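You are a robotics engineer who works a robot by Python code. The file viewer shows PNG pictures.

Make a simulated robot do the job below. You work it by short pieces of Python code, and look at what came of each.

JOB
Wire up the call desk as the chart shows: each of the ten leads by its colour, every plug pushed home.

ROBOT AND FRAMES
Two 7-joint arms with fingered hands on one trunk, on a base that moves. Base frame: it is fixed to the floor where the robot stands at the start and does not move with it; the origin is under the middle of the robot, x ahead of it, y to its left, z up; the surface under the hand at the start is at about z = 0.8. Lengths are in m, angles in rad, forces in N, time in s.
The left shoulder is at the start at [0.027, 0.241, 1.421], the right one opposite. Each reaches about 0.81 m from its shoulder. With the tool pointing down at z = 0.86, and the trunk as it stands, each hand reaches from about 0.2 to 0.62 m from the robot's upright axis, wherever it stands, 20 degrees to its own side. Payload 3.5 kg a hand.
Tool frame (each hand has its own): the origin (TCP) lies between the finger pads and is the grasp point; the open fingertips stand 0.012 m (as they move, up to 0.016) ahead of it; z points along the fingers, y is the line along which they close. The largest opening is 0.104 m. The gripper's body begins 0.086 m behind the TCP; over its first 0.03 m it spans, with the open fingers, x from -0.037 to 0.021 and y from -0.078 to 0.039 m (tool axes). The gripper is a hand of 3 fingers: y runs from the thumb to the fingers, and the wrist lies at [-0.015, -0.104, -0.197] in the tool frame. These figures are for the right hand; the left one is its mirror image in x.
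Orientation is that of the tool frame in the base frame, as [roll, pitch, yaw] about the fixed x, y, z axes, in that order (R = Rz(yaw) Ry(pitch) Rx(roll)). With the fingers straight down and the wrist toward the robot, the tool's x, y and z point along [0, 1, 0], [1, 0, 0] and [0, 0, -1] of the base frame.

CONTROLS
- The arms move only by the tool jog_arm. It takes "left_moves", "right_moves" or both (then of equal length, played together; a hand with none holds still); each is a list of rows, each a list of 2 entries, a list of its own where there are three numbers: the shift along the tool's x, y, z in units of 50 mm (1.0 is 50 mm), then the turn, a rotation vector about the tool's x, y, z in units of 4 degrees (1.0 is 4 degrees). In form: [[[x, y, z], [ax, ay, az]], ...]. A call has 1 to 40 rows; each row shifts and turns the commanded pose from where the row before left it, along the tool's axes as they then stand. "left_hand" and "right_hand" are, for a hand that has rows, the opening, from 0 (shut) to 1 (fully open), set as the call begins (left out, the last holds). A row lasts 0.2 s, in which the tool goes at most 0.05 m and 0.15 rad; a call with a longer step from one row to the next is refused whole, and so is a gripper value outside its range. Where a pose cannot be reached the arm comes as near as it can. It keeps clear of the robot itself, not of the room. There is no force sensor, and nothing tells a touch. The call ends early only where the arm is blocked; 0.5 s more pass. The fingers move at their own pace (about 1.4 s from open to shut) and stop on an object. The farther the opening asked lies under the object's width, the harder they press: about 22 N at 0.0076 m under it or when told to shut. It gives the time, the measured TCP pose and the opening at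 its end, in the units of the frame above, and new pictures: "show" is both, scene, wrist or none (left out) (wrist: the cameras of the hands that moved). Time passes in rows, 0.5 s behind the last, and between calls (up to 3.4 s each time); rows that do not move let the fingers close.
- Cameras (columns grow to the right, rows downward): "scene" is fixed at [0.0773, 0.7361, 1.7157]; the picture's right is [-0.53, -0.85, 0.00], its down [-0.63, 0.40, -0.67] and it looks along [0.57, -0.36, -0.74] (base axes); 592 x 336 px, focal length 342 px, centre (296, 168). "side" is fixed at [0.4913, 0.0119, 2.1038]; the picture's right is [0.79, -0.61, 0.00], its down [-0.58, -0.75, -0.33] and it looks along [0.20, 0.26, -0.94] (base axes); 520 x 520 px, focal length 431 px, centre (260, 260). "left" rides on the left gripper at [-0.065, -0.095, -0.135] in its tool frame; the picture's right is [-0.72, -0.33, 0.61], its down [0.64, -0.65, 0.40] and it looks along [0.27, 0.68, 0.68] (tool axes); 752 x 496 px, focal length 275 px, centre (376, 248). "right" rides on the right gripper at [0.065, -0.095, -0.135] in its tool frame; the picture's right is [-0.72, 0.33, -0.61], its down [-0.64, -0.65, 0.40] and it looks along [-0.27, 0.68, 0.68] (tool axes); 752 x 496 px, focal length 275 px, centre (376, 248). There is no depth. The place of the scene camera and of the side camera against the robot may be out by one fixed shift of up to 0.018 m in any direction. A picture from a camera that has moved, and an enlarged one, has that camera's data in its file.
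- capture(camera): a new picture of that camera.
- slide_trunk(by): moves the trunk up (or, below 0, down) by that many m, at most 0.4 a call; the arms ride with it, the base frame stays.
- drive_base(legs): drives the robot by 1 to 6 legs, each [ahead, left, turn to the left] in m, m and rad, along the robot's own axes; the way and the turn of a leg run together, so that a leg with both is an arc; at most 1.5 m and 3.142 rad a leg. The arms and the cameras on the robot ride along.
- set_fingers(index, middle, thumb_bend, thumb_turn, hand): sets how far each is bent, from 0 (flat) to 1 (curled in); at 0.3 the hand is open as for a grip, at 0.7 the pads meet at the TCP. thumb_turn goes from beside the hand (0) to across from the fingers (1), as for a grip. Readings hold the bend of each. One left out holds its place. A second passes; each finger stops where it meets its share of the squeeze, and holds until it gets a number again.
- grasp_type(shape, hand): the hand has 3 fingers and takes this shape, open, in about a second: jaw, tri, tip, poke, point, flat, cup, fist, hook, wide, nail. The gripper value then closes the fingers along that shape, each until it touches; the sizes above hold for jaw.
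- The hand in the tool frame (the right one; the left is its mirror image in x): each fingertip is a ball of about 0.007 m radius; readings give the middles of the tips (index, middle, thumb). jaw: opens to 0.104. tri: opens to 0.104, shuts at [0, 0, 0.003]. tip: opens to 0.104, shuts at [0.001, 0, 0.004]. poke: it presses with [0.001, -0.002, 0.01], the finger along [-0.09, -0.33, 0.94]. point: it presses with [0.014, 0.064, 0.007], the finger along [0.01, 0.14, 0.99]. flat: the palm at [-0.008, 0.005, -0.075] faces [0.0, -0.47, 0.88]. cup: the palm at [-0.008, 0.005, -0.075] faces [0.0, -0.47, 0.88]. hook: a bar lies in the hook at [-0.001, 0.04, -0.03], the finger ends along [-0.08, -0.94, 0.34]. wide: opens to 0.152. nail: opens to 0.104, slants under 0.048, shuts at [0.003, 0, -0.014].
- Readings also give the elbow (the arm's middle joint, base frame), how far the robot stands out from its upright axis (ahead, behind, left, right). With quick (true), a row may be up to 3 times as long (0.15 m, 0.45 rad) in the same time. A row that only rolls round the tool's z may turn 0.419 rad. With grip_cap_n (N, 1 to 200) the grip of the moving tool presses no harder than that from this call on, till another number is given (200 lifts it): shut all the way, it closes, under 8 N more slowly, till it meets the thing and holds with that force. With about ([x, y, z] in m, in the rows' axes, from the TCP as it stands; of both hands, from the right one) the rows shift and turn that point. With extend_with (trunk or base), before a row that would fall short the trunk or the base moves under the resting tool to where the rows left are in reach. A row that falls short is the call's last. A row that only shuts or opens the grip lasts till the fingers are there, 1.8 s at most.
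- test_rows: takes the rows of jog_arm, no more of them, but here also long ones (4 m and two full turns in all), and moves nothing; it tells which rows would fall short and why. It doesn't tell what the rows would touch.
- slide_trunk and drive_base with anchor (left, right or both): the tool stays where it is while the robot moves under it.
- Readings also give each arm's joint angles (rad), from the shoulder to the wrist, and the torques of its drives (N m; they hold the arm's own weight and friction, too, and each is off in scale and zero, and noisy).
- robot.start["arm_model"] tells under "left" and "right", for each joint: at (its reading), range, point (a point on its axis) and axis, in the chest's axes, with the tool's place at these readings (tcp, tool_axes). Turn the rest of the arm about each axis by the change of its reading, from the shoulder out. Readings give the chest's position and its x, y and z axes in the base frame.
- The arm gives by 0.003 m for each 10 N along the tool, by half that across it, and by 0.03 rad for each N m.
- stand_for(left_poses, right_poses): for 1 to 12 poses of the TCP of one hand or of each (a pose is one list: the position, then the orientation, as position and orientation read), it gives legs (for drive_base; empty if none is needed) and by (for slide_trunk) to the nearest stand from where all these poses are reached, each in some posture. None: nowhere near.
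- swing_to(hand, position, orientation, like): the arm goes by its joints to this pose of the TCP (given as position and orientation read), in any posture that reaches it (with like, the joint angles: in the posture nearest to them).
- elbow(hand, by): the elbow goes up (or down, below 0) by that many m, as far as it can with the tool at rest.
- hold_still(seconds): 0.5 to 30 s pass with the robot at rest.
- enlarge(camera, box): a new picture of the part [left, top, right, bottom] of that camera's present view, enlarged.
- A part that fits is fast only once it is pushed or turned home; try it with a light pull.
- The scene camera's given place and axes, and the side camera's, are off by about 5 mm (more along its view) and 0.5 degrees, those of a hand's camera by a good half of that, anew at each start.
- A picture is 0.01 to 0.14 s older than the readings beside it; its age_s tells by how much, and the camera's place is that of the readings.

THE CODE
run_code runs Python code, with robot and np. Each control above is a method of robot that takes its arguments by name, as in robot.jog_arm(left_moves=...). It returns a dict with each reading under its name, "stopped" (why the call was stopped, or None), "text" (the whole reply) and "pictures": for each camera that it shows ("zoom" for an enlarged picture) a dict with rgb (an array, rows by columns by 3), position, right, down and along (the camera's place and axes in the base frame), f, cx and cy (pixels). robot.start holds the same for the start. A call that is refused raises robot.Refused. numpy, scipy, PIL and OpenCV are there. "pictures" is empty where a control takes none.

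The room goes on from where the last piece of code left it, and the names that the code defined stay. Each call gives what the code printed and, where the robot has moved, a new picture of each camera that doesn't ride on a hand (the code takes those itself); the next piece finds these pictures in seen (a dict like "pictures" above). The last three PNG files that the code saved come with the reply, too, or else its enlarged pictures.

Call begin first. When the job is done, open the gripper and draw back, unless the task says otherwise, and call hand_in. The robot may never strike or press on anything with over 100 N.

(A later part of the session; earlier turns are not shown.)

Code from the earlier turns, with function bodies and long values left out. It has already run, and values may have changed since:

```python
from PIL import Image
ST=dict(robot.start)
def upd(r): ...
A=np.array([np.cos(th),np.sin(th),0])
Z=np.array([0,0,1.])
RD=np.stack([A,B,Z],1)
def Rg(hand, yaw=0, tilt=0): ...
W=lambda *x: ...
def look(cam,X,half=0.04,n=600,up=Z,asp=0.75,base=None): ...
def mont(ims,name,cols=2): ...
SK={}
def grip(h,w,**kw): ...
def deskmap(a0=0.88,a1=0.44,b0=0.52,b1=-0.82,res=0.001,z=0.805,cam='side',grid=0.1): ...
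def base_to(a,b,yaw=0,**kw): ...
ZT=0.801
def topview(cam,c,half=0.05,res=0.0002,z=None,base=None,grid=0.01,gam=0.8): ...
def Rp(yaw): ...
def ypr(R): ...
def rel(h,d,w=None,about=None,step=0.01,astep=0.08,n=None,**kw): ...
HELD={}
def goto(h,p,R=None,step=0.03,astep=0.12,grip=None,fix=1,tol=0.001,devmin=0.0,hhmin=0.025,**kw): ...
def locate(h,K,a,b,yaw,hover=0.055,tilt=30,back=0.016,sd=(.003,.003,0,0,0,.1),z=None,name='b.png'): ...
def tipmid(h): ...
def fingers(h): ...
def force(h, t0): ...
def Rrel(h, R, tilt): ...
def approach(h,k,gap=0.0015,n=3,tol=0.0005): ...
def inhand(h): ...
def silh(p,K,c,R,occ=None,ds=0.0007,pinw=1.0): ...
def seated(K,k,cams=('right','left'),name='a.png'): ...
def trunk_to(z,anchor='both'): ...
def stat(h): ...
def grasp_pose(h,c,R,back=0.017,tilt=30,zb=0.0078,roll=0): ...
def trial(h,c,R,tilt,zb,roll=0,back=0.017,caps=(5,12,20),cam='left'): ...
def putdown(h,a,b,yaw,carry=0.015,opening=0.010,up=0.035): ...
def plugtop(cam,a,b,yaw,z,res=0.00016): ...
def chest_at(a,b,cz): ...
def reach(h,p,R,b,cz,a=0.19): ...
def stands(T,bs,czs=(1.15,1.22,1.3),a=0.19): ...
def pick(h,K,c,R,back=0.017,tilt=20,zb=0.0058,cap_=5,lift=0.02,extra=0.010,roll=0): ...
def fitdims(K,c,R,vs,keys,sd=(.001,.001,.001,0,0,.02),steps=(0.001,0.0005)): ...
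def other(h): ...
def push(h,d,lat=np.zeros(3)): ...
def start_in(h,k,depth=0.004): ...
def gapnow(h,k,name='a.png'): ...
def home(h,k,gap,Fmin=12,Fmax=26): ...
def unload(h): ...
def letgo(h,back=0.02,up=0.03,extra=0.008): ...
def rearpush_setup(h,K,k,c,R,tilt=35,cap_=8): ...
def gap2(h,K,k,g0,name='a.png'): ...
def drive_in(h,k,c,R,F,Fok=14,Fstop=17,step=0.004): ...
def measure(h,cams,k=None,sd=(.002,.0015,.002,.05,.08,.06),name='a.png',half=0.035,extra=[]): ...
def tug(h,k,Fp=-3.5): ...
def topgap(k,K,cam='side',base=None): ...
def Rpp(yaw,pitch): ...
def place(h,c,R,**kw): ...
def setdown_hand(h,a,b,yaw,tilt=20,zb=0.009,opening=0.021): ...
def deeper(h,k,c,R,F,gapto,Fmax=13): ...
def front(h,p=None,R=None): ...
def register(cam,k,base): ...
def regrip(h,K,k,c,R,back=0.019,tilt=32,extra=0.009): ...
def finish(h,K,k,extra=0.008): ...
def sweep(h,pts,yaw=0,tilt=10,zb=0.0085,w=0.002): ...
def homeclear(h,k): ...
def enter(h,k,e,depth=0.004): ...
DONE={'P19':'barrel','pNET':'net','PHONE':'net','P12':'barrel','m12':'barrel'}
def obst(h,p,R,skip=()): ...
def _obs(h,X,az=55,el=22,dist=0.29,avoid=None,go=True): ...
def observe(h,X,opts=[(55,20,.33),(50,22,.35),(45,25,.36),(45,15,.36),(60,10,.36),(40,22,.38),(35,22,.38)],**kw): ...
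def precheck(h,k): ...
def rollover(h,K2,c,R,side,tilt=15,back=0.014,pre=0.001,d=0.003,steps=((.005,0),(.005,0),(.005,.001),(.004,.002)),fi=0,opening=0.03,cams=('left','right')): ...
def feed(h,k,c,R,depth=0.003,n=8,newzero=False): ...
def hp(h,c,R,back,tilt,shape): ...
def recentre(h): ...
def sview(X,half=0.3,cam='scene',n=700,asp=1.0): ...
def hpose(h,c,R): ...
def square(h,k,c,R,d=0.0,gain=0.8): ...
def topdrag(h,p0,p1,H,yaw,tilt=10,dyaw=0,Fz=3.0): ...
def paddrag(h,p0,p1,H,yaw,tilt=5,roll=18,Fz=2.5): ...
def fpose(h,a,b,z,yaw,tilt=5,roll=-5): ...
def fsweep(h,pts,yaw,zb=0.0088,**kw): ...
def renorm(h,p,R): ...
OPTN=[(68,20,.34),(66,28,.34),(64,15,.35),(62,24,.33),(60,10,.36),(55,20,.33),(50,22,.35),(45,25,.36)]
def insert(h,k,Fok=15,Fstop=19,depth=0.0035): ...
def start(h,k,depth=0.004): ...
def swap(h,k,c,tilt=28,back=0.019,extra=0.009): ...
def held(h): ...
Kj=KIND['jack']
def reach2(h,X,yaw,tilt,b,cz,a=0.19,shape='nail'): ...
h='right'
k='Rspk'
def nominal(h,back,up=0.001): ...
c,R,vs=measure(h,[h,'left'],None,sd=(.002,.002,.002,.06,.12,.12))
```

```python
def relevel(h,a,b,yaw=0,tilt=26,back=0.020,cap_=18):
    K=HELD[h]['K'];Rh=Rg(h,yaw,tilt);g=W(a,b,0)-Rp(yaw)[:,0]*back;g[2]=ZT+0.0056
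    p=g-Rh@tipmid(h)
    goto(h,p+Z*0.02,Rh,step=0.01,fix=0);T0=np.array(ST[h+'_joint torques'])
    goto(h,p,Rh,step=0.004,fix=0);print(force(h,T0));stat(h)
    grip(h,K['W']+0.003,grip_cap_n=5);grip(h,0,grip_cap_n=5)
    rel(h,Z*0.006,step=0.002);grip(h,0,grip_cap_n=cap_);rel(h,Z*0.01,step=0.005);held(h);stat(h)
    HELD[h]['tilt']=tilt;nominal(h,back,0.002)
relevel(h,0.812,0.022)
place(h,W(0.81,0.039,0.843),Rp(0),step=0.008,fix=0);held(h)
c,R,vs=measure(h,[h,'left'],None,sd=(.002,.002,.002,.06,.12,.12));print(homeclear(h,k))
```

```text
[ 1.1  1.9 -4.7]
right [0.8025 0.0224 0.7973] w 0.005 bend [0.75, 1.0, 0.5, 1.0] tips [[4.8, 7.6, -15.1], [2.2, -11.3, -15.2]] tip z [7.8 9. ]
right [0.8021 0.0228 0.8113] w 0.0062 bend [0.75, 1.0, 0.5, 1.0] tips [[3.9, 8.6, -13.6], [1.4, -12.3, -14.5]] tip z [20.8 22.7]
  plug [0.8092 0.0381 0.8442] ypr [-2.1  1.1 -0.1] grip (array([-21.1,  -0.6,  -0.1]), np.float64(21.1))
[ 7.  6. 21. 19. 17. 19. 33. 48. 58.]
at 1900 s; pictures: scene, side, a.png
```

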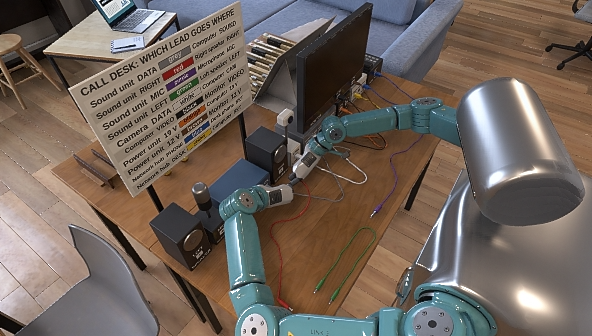

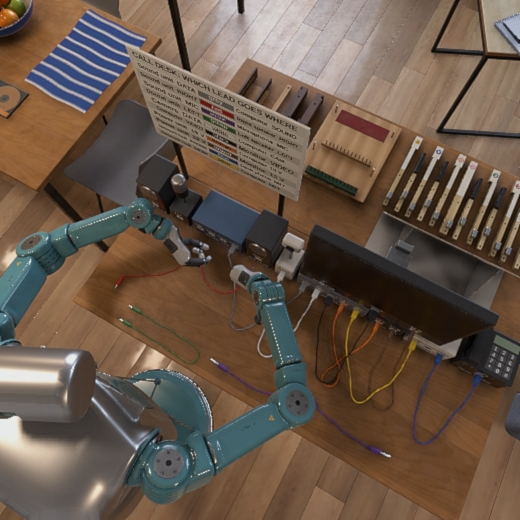

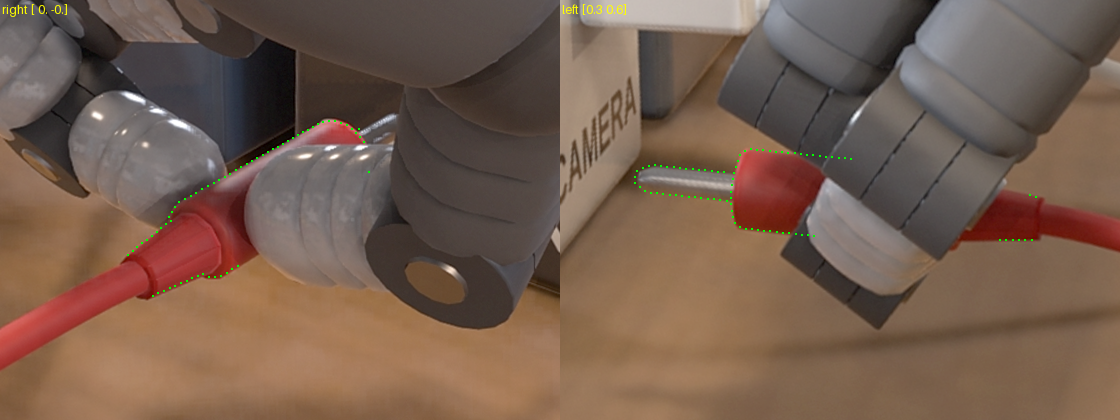

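```python
c,R,F,ok=start(h,k,depth=0.005)
if ok:
    grip(h,0,grip_cap_n=20)
    c,R,F=drive_in(h,k,c,R,F,Fok=14,Fstop=16,step=.003)
```

```text
tip [-3.6 -1.2 -1.1] gap 17.1 ypr [0.3 0.2 0. ] grip [-20.4  -0.1   1.5] reg 0.22 0.57
  tip [-2.2  1.4 -0.1] gap 15.7 ypr [ 0.2  0.2 -0.1] grip [-20.9  -0.3   2.5] reg 0.14 0.57
  tip [-0.7 -0.8  0.9] gap 14.2 ypr [ 0.3  0.8 -0.1] grip [-21.3   0.    1.8] reg 0.21 0.57
  tip [-2.1  1.1  0.6] gap 15.6 ypr [ 0.1 -0.5  0.1] grip [-21.1  -0.6   2.3] reg 0.16 0.56
 pushed 2.5 F [ 0.6  0.3 -1.5] w 0.0062
  tip [-0.1  0.4 -0.8] gap 13.6 ypr [ 0.2 -0.5  0.1] grip [-20.3   0.2   1.3] reg 0.14 0.56
 pushed 2.5 F [ 1.5 -0.3 -0.1] w 0.0059
  tip [ 2.5 -0.1  0. ] gap 11.0 ypr [-1.3  0.6  0.1] grip [-21.4  -0.8   1.9] reg 0.20 0.55
 pushed 2.5 F [ 1.7 -1.   0.1] w 0.0059
  tip [ 3.5 -0.4 -0.1] gap 10.0 ypr [-0.6  0.3  0.1] grip [-20.6   0.1   1.1] reg 0.20 0.54
 pushed 1.5 F [0.9 3.6 0.3] w 0.0044
  tip [ 6.  -2.4 -0.8] gap 7.5 ypr [ 3.7  2.4 -0.1] grip [-23.1   2.3   3.9] reg 0.20 0.50
True
 squared F [4.7 0.3 0.8]
  tip [ 4.3 -0.   0.1] gap 9.1 ypr [-6.6 -2.4 -0.2] grip [-19.6  -0.5   1.3] reg 0.19 0.41
 pushed 3.0 F [6.3 0.  0.1] w 0.0033
  tip [6.6 1.7 0.9] gap 6.9 ypr [-1.1 -1.4 -0. ] grip [-19.2  -1.5   0.3] reg 0.44 0.35
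 pushed 3.0 F [ 7.3 -1.1 -1.3] w 0.0032
  tip [ 8.3 -0.5 -0.2] gap 5.2 ypr [ 1.3  1.4 -0. ] grip [-19.4   0.9   3.2] reg 0.16 0.31
 pushed 3.0 F [11.1  1.4 -1.6] w 0.003
  tip [ 9.   0.  -0.2] gap 4.5 ypr [-0.1  1.9  0. ] grip [-20.3   0.5   3.5] reg 0.20 0.30
 pushed 3.0 F [ 9.9 -0.6  0.3] w 0.0034
  tip [11.8 -0.6  0.2] gap 1.7 ypr [-0.2  1.4  0. ] grip [-17.9   1.    1.8] reg 0.24 0.28
 pushed 3.0 F [12.2  0.9  0.9] w 0.0034
  tip [13.8 -0.2 -0.1] gap -0.3 ypr [-0.3 -0.  -0. ] grip [-18.6  -0.8   1.9] reg 0.30 0.26
 pushed 3.0 F [16.5  2.  -0. ] w 0.0039
  tip [13.5 -0.6  0.4] gap 0.0 ypr [-1.1  0.9  0. ] grip [-17.4   0.3   2.1] reg 0.29 0.26
at 1913 s; pictures: scene, side, b.png, a.png
```

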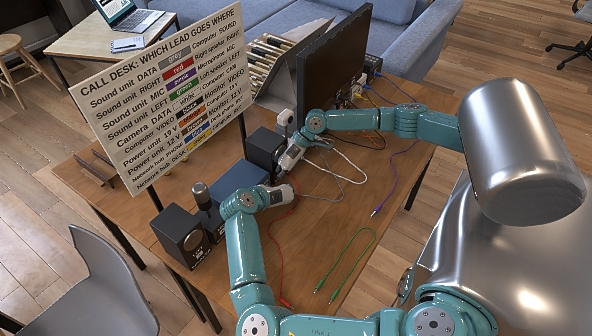

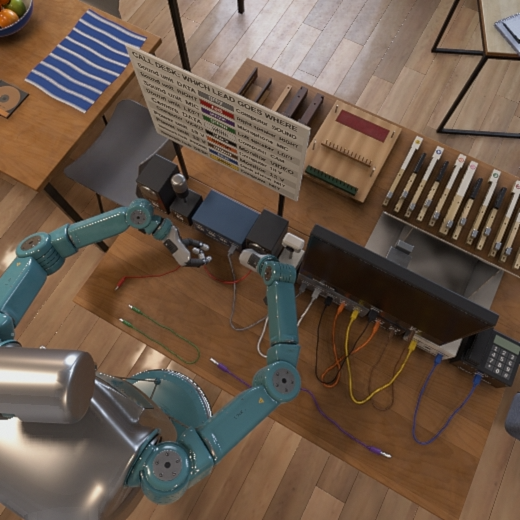

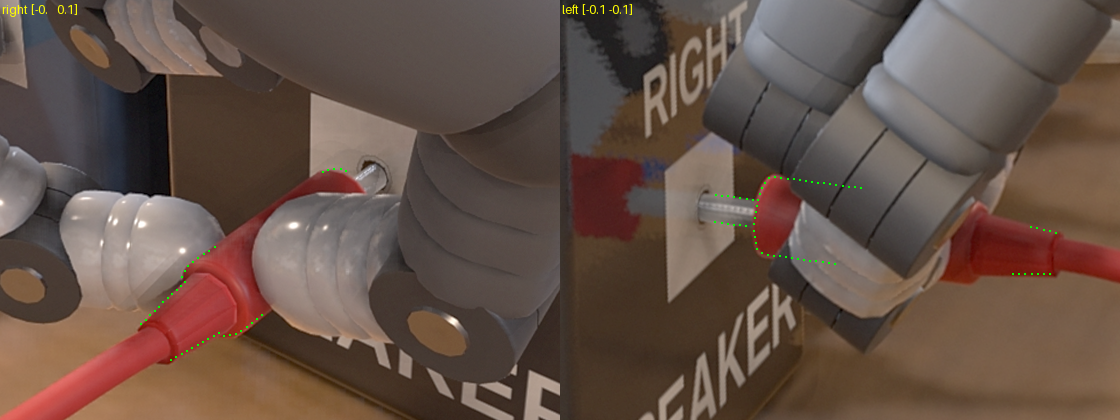

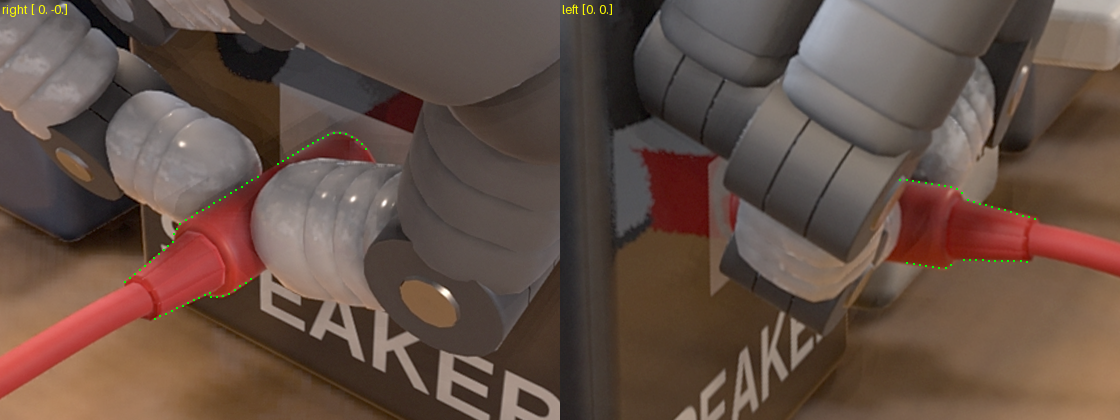

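```python
letgo(h,back=0.035,up=0.045,extra=0.008);c,R=seated(Kj,k);DONE['Rspk']='jack'
goto('right',W(0.66,-0.08,1.02),Rg('right',10,25),fix=0)
upd(robot.grasp_type(shape='tip',hand='right'));grip('right',0.02,grip_cap_n=6)
goto('left',W(0.66,0.20,1.02),Rg('left',0,24),fix=0)
trunk_to(1.28);base_to(0.19,0.05)
goto('left',W(0.66,0.05,1.05),Rg('left',0,24),fix=0)
topgap(k,Kj).save('b.png')
deskmap(0.88,0.44,0.50,-0.06,res=0.0007,grid=0.05).save('c.png')
```

```text
plug [0.8556 0.0384 0.8405] [-2.4 -1.2 -0. ] tip-socket [ 2.38 -0.98 -0.56] shoulder [ 0.28 -0.9  -0.51]
chest [0.2271 0.1648 1.2794]
base at [0.1878 0.0528] 0.8
at 1930 s; pictures: scene, side, a.png, b.png, c.png
```

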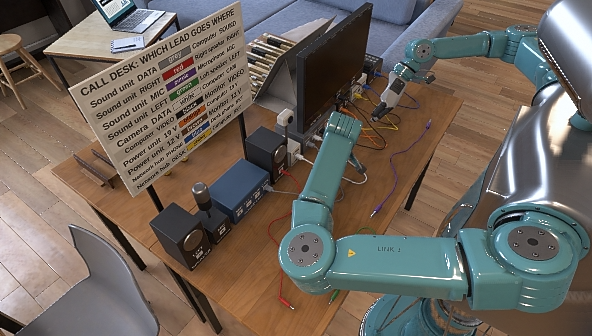

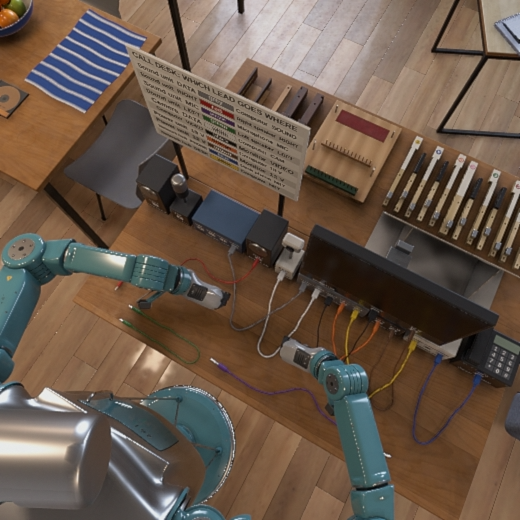

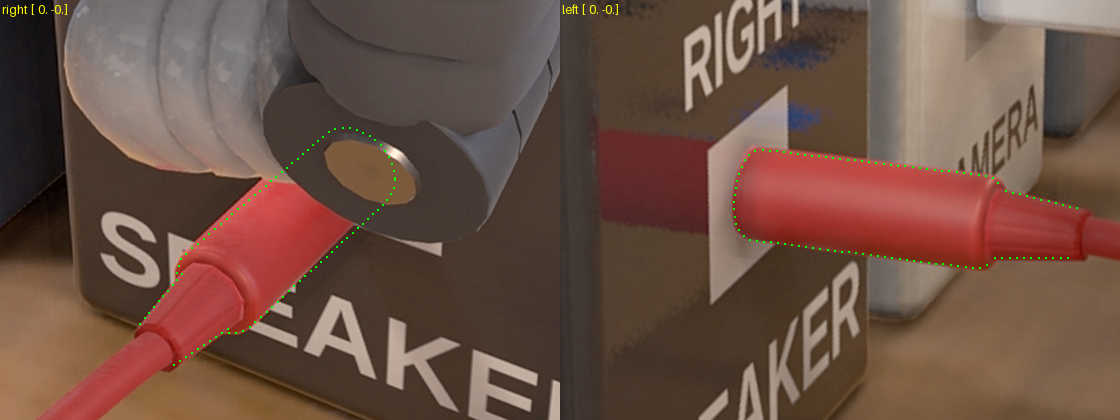

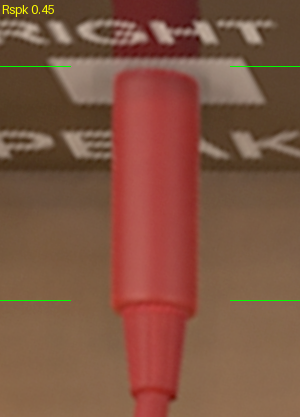

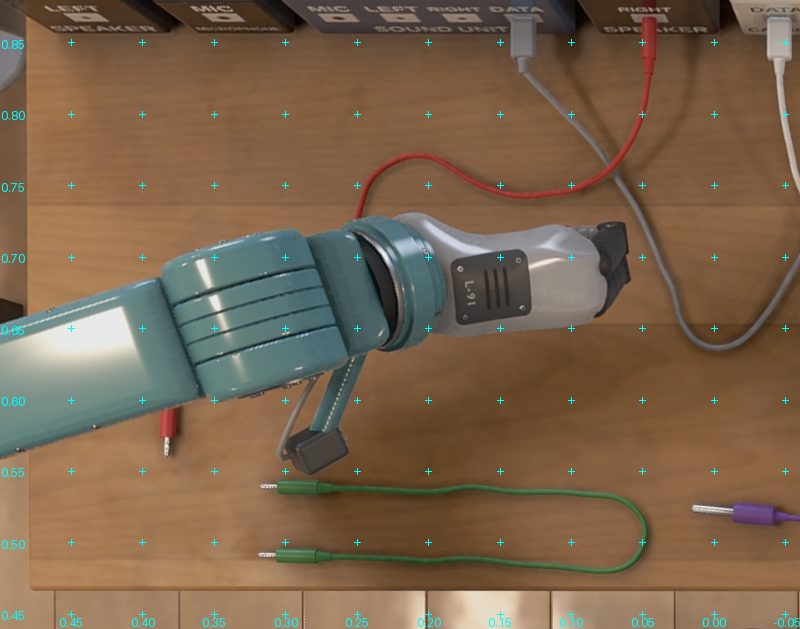

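```python
h='left';k='suRIGHT'
goto(h,W(0.60,0.33,0.93),Rg('left',10,15),fix=0)
sweep(h,[(0.577,0.356),(0.578,0.375),(0.584,0.398)],yaw=10,tilt=10,zb=0.009)
goto(h,W(0.60,0.36,0.91),Rg('left',80,24),fix=0)
upd(robot.grasp_type(shape='nail',hand=h));grip(h,0.022,grip_cap_n=5)
topview('left',W(0.61,0.39,0.806),0.06,0.00017).save('c.png')
```

```text
[-0.7  0.1 -0.6]
at 1949 s; pictures: scene, side, c.png
```

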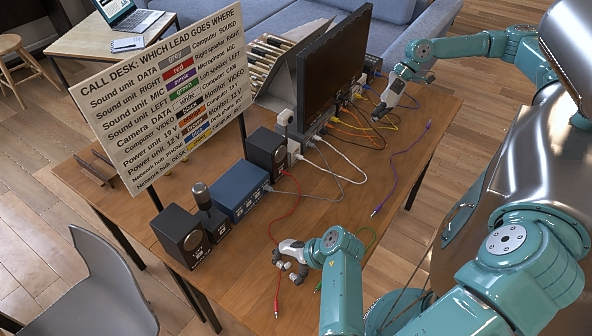

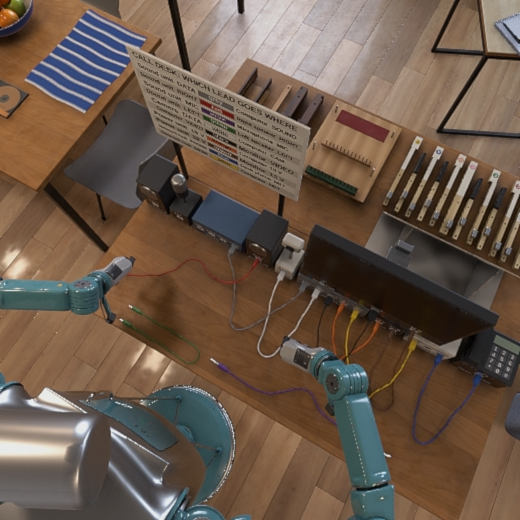

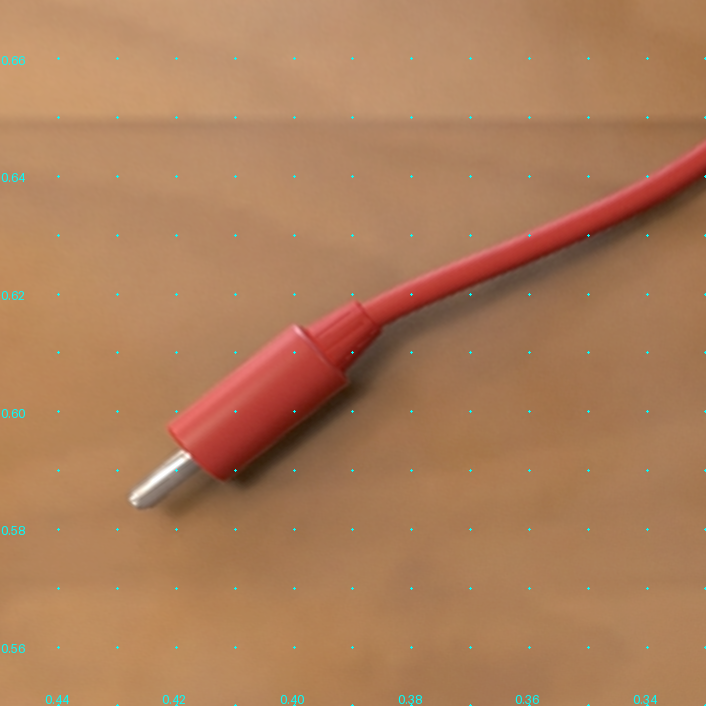

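```python
c,R,im=locate(h,Kj,0.592,0.417,128,tilt=26,back=0.02)
pick(h,Kj,c,R,back=0.020,tilt=26,zb=0.0056,cap_=5,lift=0.012,extra=0.009);HELD[h]['roll']=0
grip(h,0,grip_cap_n=18);held(h);nominal(h,0.02,0.002)
ims=[]
for a,b,z,y in[(0.59,0.36,0.85,110),(0.59,0.28,0.88,80),(0.66,0.23,0.90,45),(0.74,0.20,0.88,15)]:
    place(h,W(a,b,z),Rp(y),step=0.012,fix=0);held(h);ims.append(sview(W(0.7,0.2,0.83),0.22,'side',480))
mont(ims,'a.png',2)
```

```text
located [0.593  0.4187 0.806 ] [128.8   0.    0. ] shift [1.  1.7 0. ]
down F [-0.4 -0.6 -3.7]
left [0.6002 0.411  0.7967] w 0.02 bend [0.73, 0.93, 0.5, 1.0] tips [[-2.7, 16.2, -13.8], [-2.5, -17.0, -15.4]] tip z [7.  8.4]
left [0.6001 0.4103 0.8063] w 0.0065 bend [0.75, 0.97, 0.5, 1.0] tips [[-2.7, 9.0, -14.4], [-2.6, -12.6, -14.6]] tip z [17.1 17.3]
at 1965 s; pictures: scene, side, b.png, a.png
```

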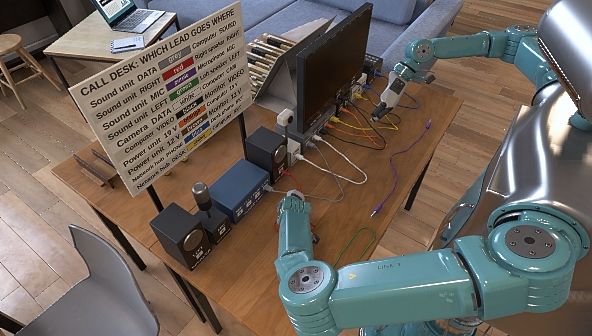

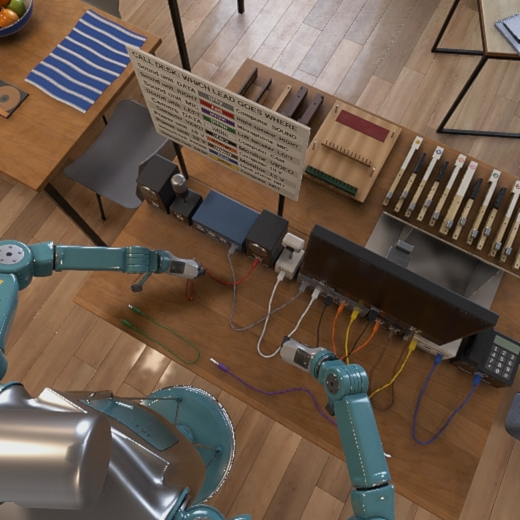

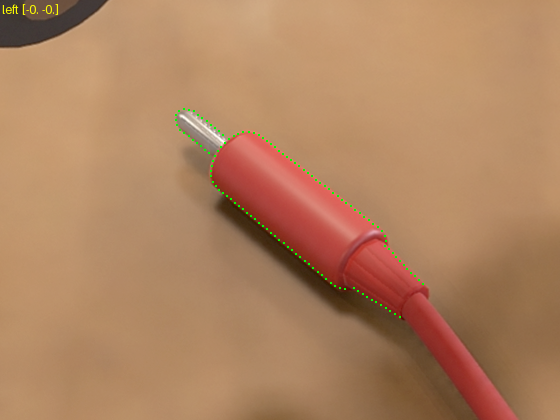

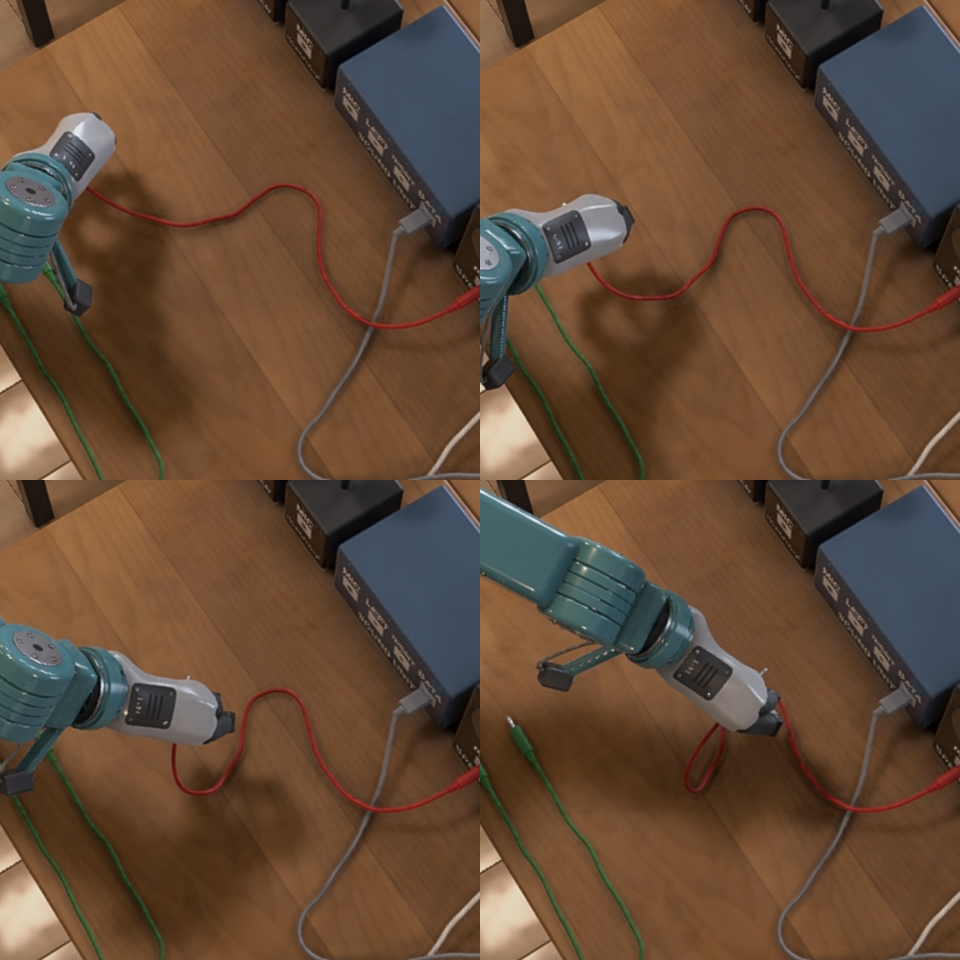

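```python
base_to(0.20,0.07,anchor='left');trunk_to(1.17);held(h)
HELD[h]['roll']=20
place(h,W(0.80,0.168,0.85),Rp(0),step=0.01,fix=0);held(h)
observe('right',SK[k],opts=OPTN)
c,R,vs=measure(h,[h,'right'],None,sd=(.002,.002,.002,.06,.12,.12));print(homeclear(h,k));precheck(h,k);print(np.round(ST[h+'_joint angles'],2))
Image.fromarray(look('right',SK[k]-A*0.04,0.09,700)['rgb']).save('b.png')
```

```text
base at [0.2033 0.0664] 0.6
chest [0.2559 0.0669 1.1708]
  plug [0.7975 0.1671 0.8512] ypr [  2.1   9.5 -20.3] grip (array([-17.9,  -1.9,   4.4]), np.float64(21.1))
[-1.  0.  4.  5. -0.  3. 12. 25. 29.]
elbow 0.63 err 0.000 margin 0.59 front -1.0 hands 0.079 obst 0.078
[ 1.19  0.68 -1.36  1.41  2.09 -0.51 -1.55]
at 1973 s; pictures: scene, side, a.png, b.png
```

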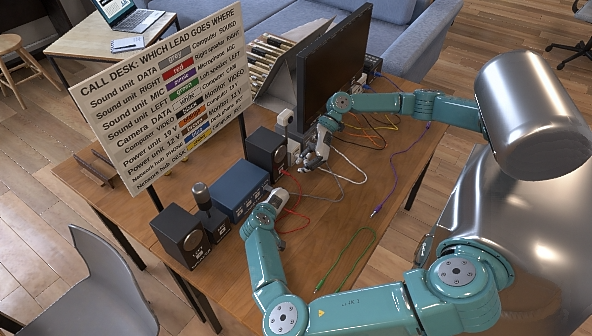

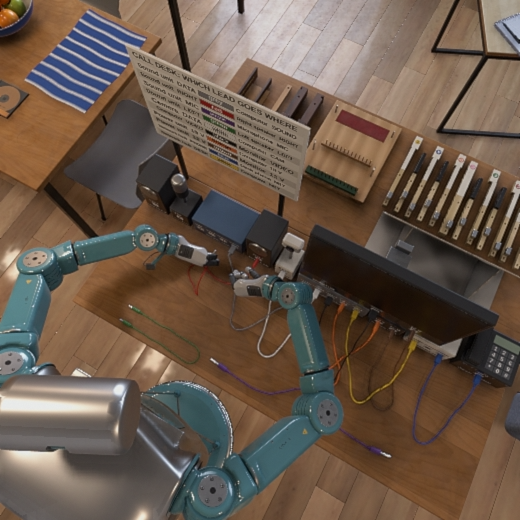

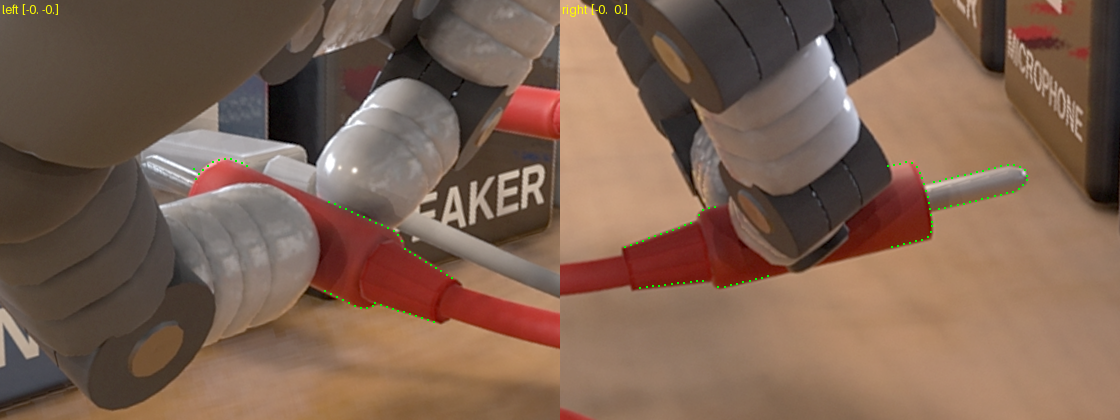

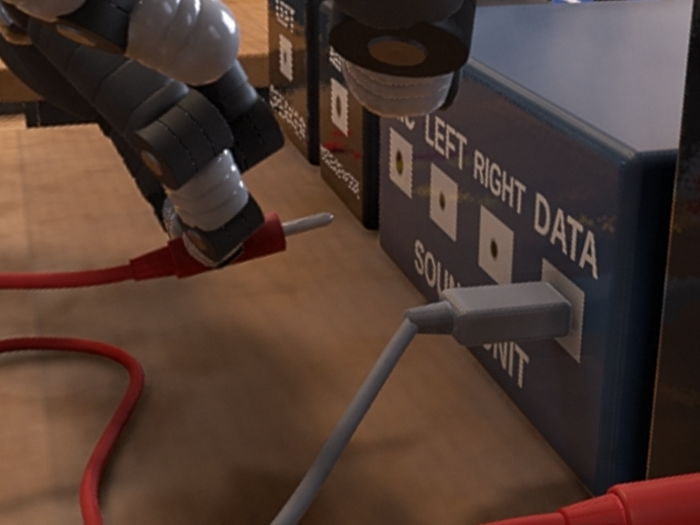

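```python
trunk_to(1.145);HELD[h]['roll']=17;precheck(h,k)
c,R,F,ok=start(h,k,depth=0.006)
print(np.round(ST[h+'_joint angles'],2))
```

```text
chest [0.2648 0.0664 1.1469]
elbow 0.86 err 0.000 margin 0.70 front -1.0 hands 0.078 obst 0.076
  tip [-4.3  0.5  1. ] gap 17.8 ypr [  1.2  -0.3 -16.8] grip [-17.1   0.    4.1] reg 0.27 0.49
  tip [-2.4 -0.1 -0. ] gap 15.9 ypr [  0.7  -0.1 -16.6] grip [-17.9   0.5   4.9] reg 0.29 0.44
 pushed 2.5 F [ 1.9 -0.9 -0.2] w 0.0048
  tip [-0.3 -0.  -0.1] gap 13.8 ypr [  0.5  -0.1 -16.6] grip [-17.6  -0.5   3.8] reg 0.27 0.39
 pushed 2.5 F [ 1.5 -0.7 -0.1] w 0.0048
  tip [ 2.1 -0.  -0. ] gap 11.4 ypr [  0.9   0.3 -16.6] grip [-18.1   0.6   4. ] reg 0.26 0.34
 pushed 2.5 F [2.8 0.8 0.1] w 0.0049
  tip [ 3.6  0.2 -0.1] gap 9.9 ypr [  1.3   0.4 -16.6] grip [-19.4  -0.    2.3] reg 0.25 0.33
 pushed 2.4 F [ 2.9 -1.5  0.2] w 0.0042
  tip [ 4.6  0.2 -0.1] gap 8.9 ypr [  1.6   0.5 -16.5] grip [-17.    2.6   4. ] reg 0.26 0.30
 pushed 1.4 F [ 4.5  0.7 -0.2] w 0.004
  tip [ 6.7 -0.1  0. ] gap 6.8 ypr [  1.8   0.8 -16.6] grip [-17.    0.6   2.9] reg 0.25 0.29
True
[ 1.36  0.47 -1.35  0.98  2.16 -0.86 -1.56]
at 1980 s; pictures: scene, side, a.png, b.png
```

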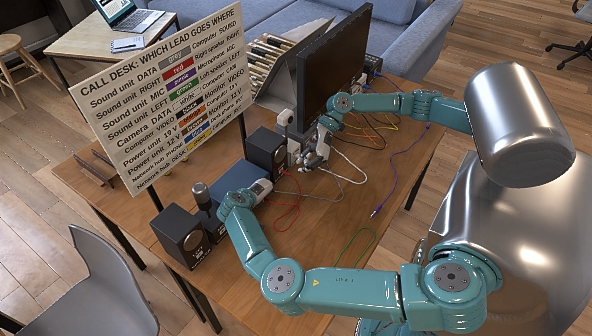

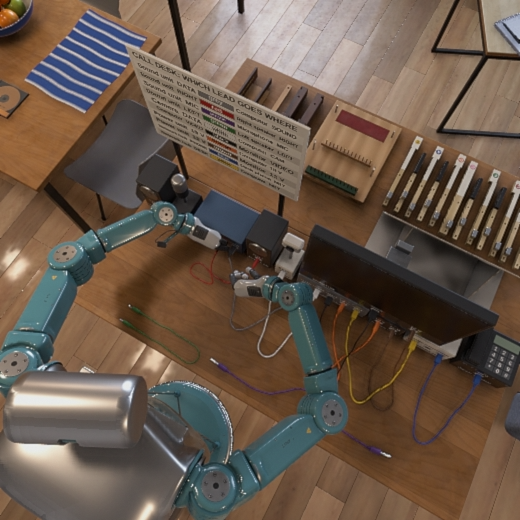

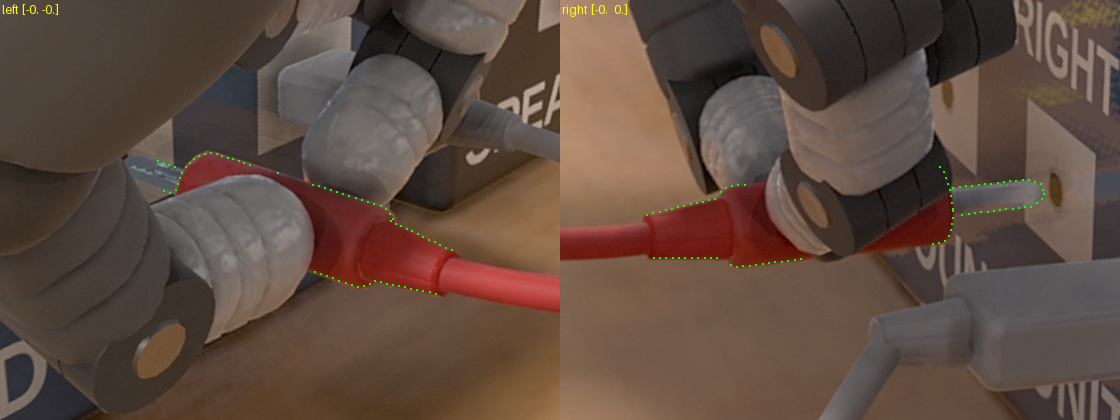

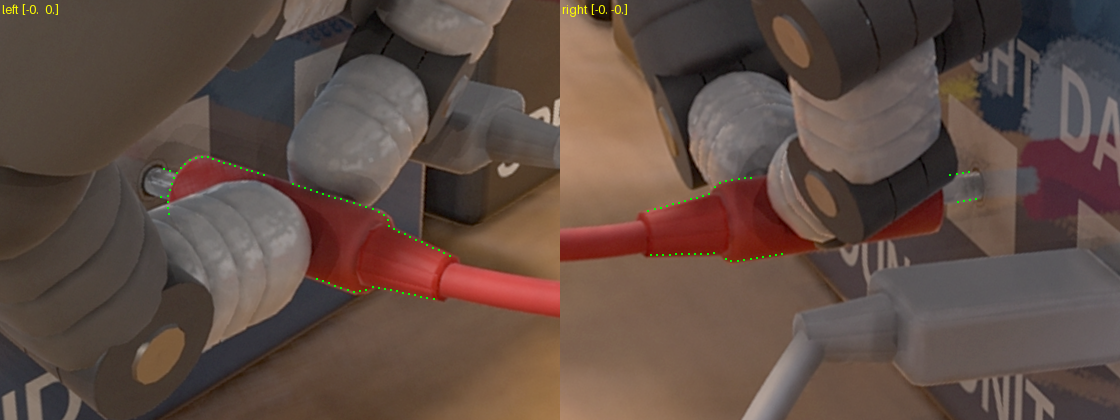

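```python
c,R,F=swap(h,k,c,tilt=30,back=0.020,extra=0.008)
if abs(ypr(R)[:2]).max()>2.5: c,R,F=square(h,k,c,R,0.001)
c,R,F=drive_in(h,k,c,R,F,Fok=14,Fstop=17,step=.003)
```

```text
plug [0.8483 0.1663 0.8406] [ 2.3  2.4 -0. ] tip-socket [6.49 0.23 0.08] shoulder [-6.99 -0.31 -0.5 ]
left [0.8281 0.1651 0.8421] w 0.0061 bend [0.69, 1.0, 0.66, 1.0] tips [[-1.5, 7.7, 4.3], [0.1, -10.7, 2.6]] tip z [36.6 38.9]
  tip [ 6.1 -1.1  0.5] gap 7.4 ypr [-0.7  2.1  0.1] grip [-18.7   0.7  -1.6] reg 0.47 0.54
 pushed 3.0 F [ 5.2 -1.1 -2. ] w 0.006
  tip [ 6.4 -0.1  0. ] gap 7.1 ypr [-0.7  2.3  0. ] grip [-18.9  -0.4  -1. ] reg 0.45 0.54
 pushed 3.0 F [ 7.7 -1.  -2. ] w 0.0061
  tip [ 7.5 -0.3  0.1] gap 6.0 ypr [-0.1  1.7  0. ] grip [-18.2   0.5  -1.7] reg 0.45 0.47
 pushed 3.0 F [ 9.8  0.6 -0.5] w 0.0061
  tip [ 8.5 -0.8  0.3] gap 5.0 ypr [-0.2  0.1  0. ] grip [-18.9   1.2  -1.2] reg 0.47 0.43
 pushed 3.0 F [13.3  0.1 -1.9] w 0.0061
  tip [ 9.4 -0.2  0.1] gap 4.1 ypr [-0.5  1.4  0. ] grip [-18.    0.7  -1.3] reg 0.45 0.40
 pushed 3.0 F [11.7  0.9 -0.8] w 0.0061
  tip [13.2 -0.5  0.5] gap 0.3 ypr [-0.8  0.2  0. ] grip [-19.2   1.1  -1.6] reg 0.49 0.35
 pushed 3.0 F [17.5 -0.2 -0.8] w 0.0062
  tip [13.7 -0.3  0.3] gap -0.2 ypr [-0.3  0.5  0. ] grip [-17.7   0.1  -1.4] reg 0.48 0.33
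at 1998 s; pictures: scene, side, b.png, a.png
```

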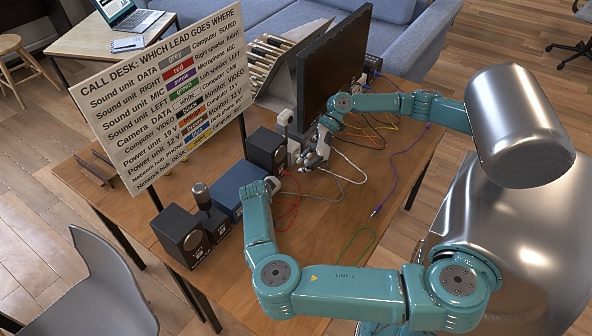

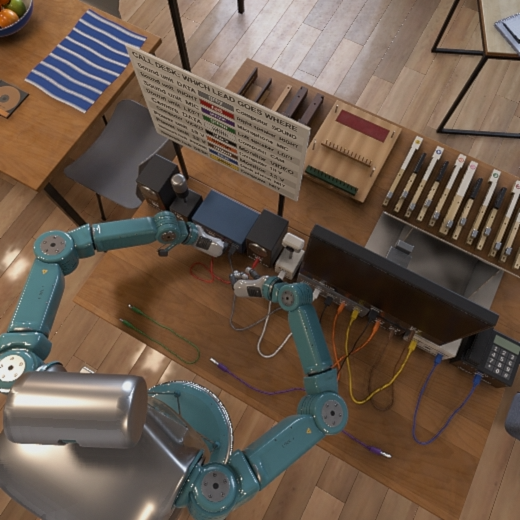

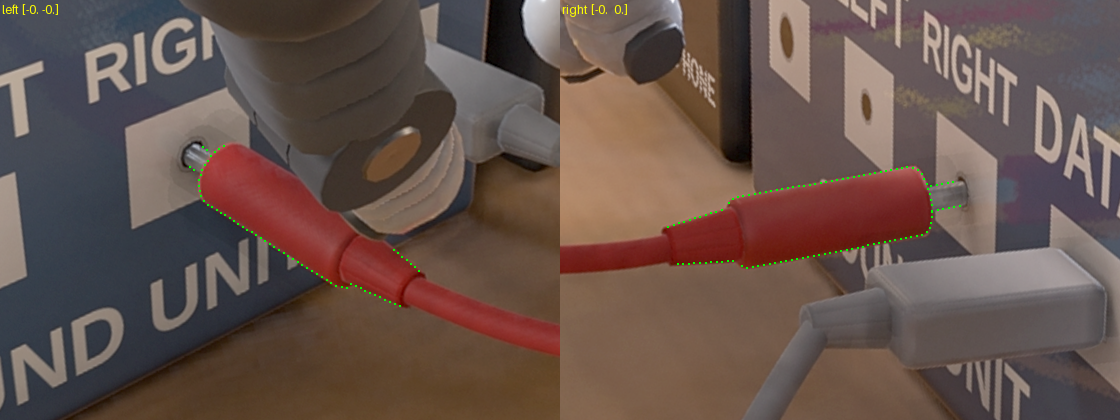

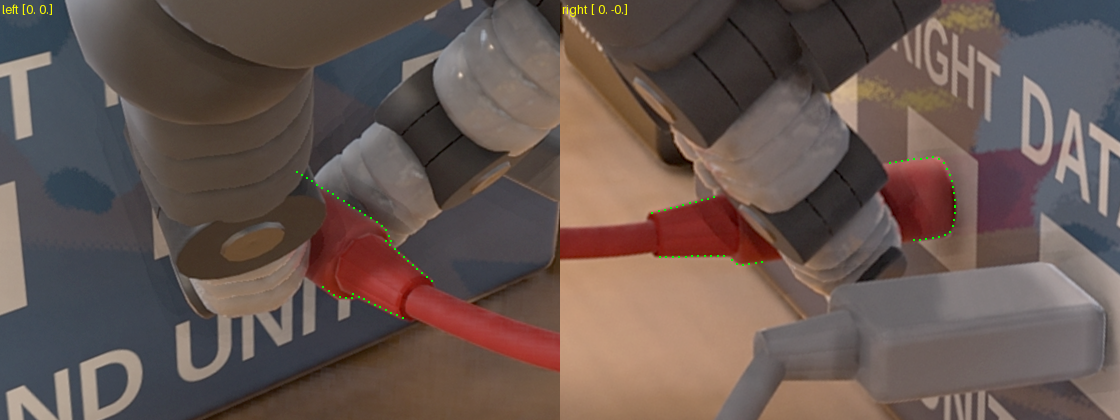

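```python
letgo(h,back=0.035,up=0.045,extra=0.007);c,R=seated(Kj,k);DONE['suRIGHT']='jack'
goto(h,W(0.68,0.26,0.98),Rg('left',0,22),fix=0)
goto('right',W(0.66,-0.12,1.02),Rg('right',10,25),fix=0)
trunk_to(1.29)
goto(h,W(0.54,0.29,0.92),Rg('left',0,10),fix=0)
topview('left',W(0.53,0.29,0.806),0.06,0.00017).save('c.png');print(np.round(ST[h+'_joint angles'],2))
```

```text
plug [0.8554 0.1667 0.8411] [-0.6 -0.2 -0. ] tip-socket [2.19 0.03 0.03] shoulder [0.09 0.05 0.04]
chest [0.2257 0.0662 1.2918]
[ 1.38  1.22 -1.92  2.09  1.64 -0.53 -1.  ]
at 2011 s; pictures: scene, side, a.png, c.png
```

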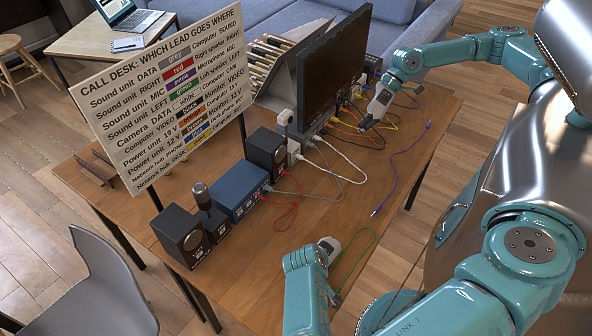

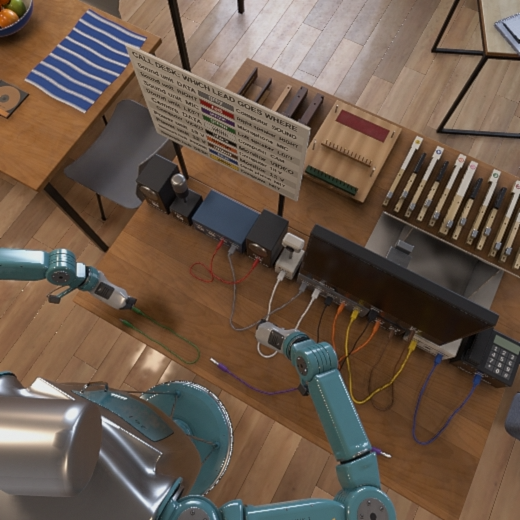

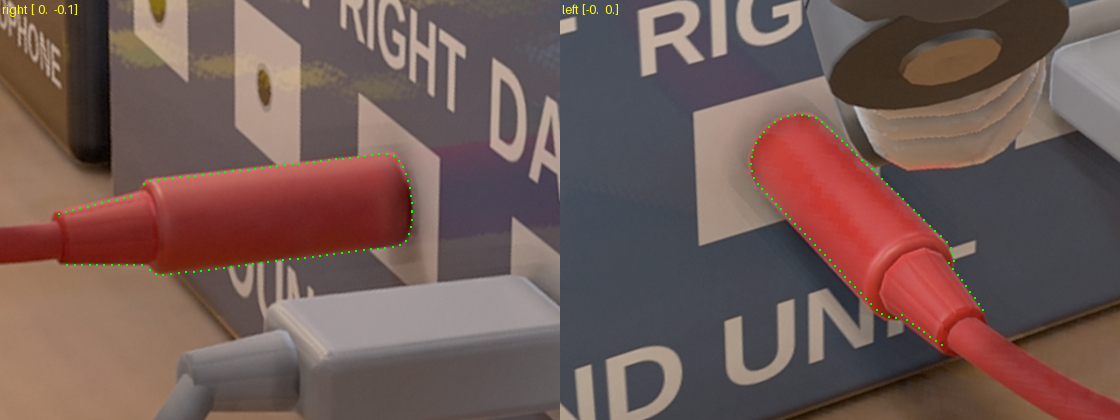

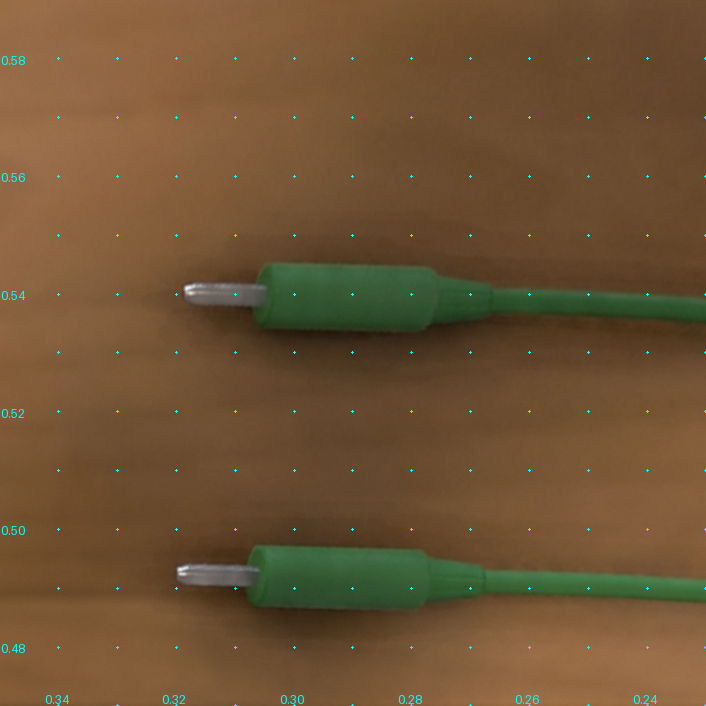

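```python
sweep(h,[(0.518,0.289),(0.556,0.289)],yaw=0,tilt=10,zb=0.0088)
goto(h,W(0.57,0.29,0.91),Rg('left',70,24),fix=0)
upd(robot.grasp_type(shape='nail',hand=h));grip(h,0.022,grip_cap_n=5)
topview('left',W(0.55,0.28,0.806),0.07,0.0002).save('c.png');print(np.round(ST[h+'_joint angles'],2))
```

```text
[-0.1 -0.   0.2]
[ 0.81  0.92 -1.48  2.32  0.06 -1.49  0.97]
at 2025 s; pictures: scene, side, c.png
```

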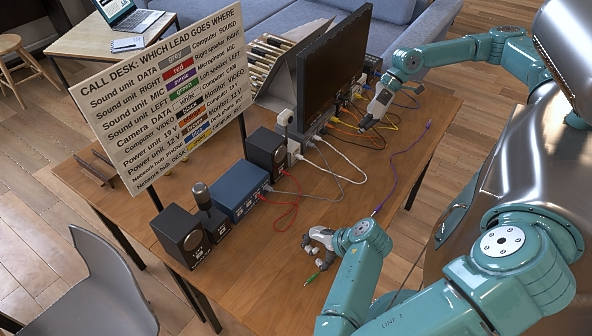

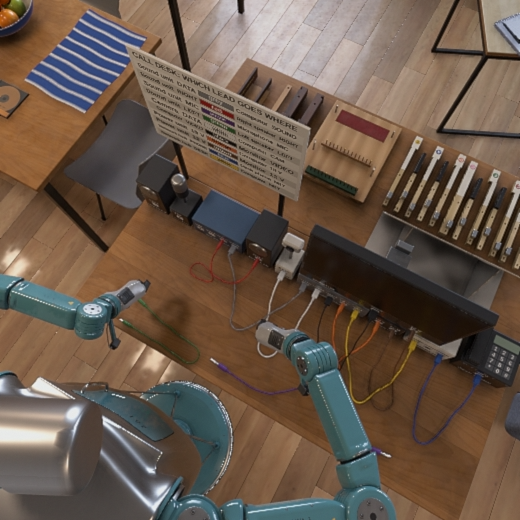

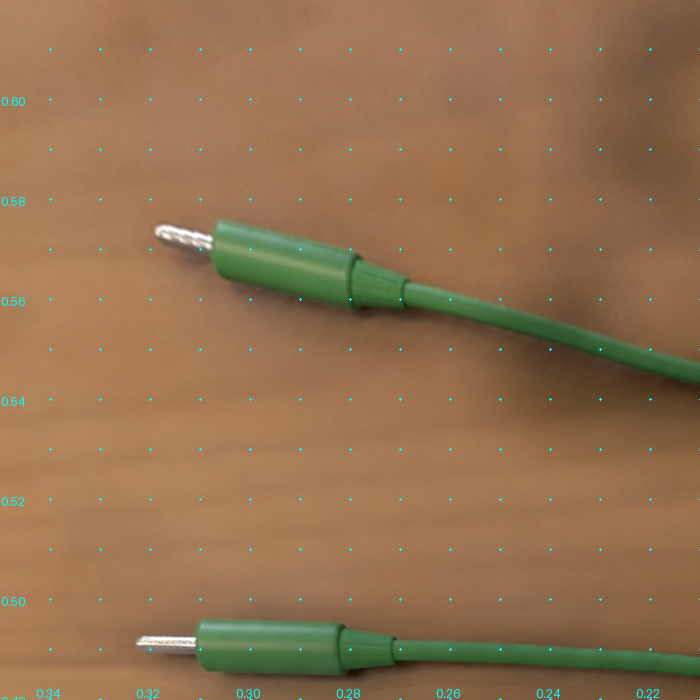

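```python
k='suLEFT'
c,R,im=locate(h,Kj,0.570,0.306,76,tilt=30,back=0.02)
pick(h,Kj,c,R,back=0.0205,tilt=30,zb=0.0056,cap_=5,lift=0.012,extra=0.009);HELD[h]['roll']=0
grip(h,0,grip_cap_n=18);held(h);nominal(h,0.0205,0.002)
for a,b,z,y in[(0.63,0.30,0.85,60),(0.71,0.27,0.865,30),(0.76,0.24,0.865,10)]:
    place(h,W(a,b,z),Rp(y),step=0.012,fix=0);held(h)
base_to(0.203,0.11,anchor='left');trunk_to(1.155);held(h)
HELD[h]['roll']=15
place(h,W(0.805,0.21,0.85),Rp(0),step=0.01,fix=0);held(h)
observe('right',SK[k],opts=OPTN)
c,R,vs=measure(h,[h,'right'],None,sd=(.002,.002,.002,.06,.12,.12));print(homeclear(h,k));precheck(h,k);print(np.round(ST[h+'_joint angles'],2))
```

```text
located [0.5705 0.3031 0.806 ] [76.2  0.   0. ] shift [ 0.5 -2.9  0. ]
down F [-1.6 -1.1 -6.4]
left [0.5677 0.2943 0.7971] w 0.0188 bend [0.73, 0.93, 0.5, 1.0] tips [[-2.4, 16.6, -14.1], [-0.8, -17.0, -14.9]] tip z [7.2 8.5]
left [0.5677 0.2932 0.8058] w 0.0065 bend [0.75, 0.98, 0.5, 1.0] tips [[-3.4, 9.0, -13.6], [-2.6, -12.0, -15.8]] tip z [14.9 17.1]
base at [0.2019 0.1088] 0.8
chest [0.2609 0.111  1.1569]
  plug [0.8031 0.211  0.8533] ypr [  7.5  20.5 -16.3] grip (array([-18.4,   0.7,   5.6]), np.float64(20.3))
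[ -2.  -3.  -7.  -8. -18. -18. -15. -11.  -7.]
elbow 0.21 err 0.027 margin 0.18 front -18.0 hands 0.082 obst 0.036
Traceback (most recent call last):
  File "code211", line 11, in <module>
    c,R,vs=measure(h,[h,'right'],None,sd=(.002,.002,.002,.06,.12,.12));print(homeclear(h,k));precheck(h,k);print(np.round(ST[h+'_joint angles'],2))
                                                                                             ~~~~~~~~^^^^^
  File "code111", line 10, in precheck
    if q[3]<0.6 or e>0.01: raise Abort('reach')
                           ^^^^^^^^^^^^^^^^^^^^
Abort: reach
at 2045 s; pictures: scene, side, b.png, a.png
```

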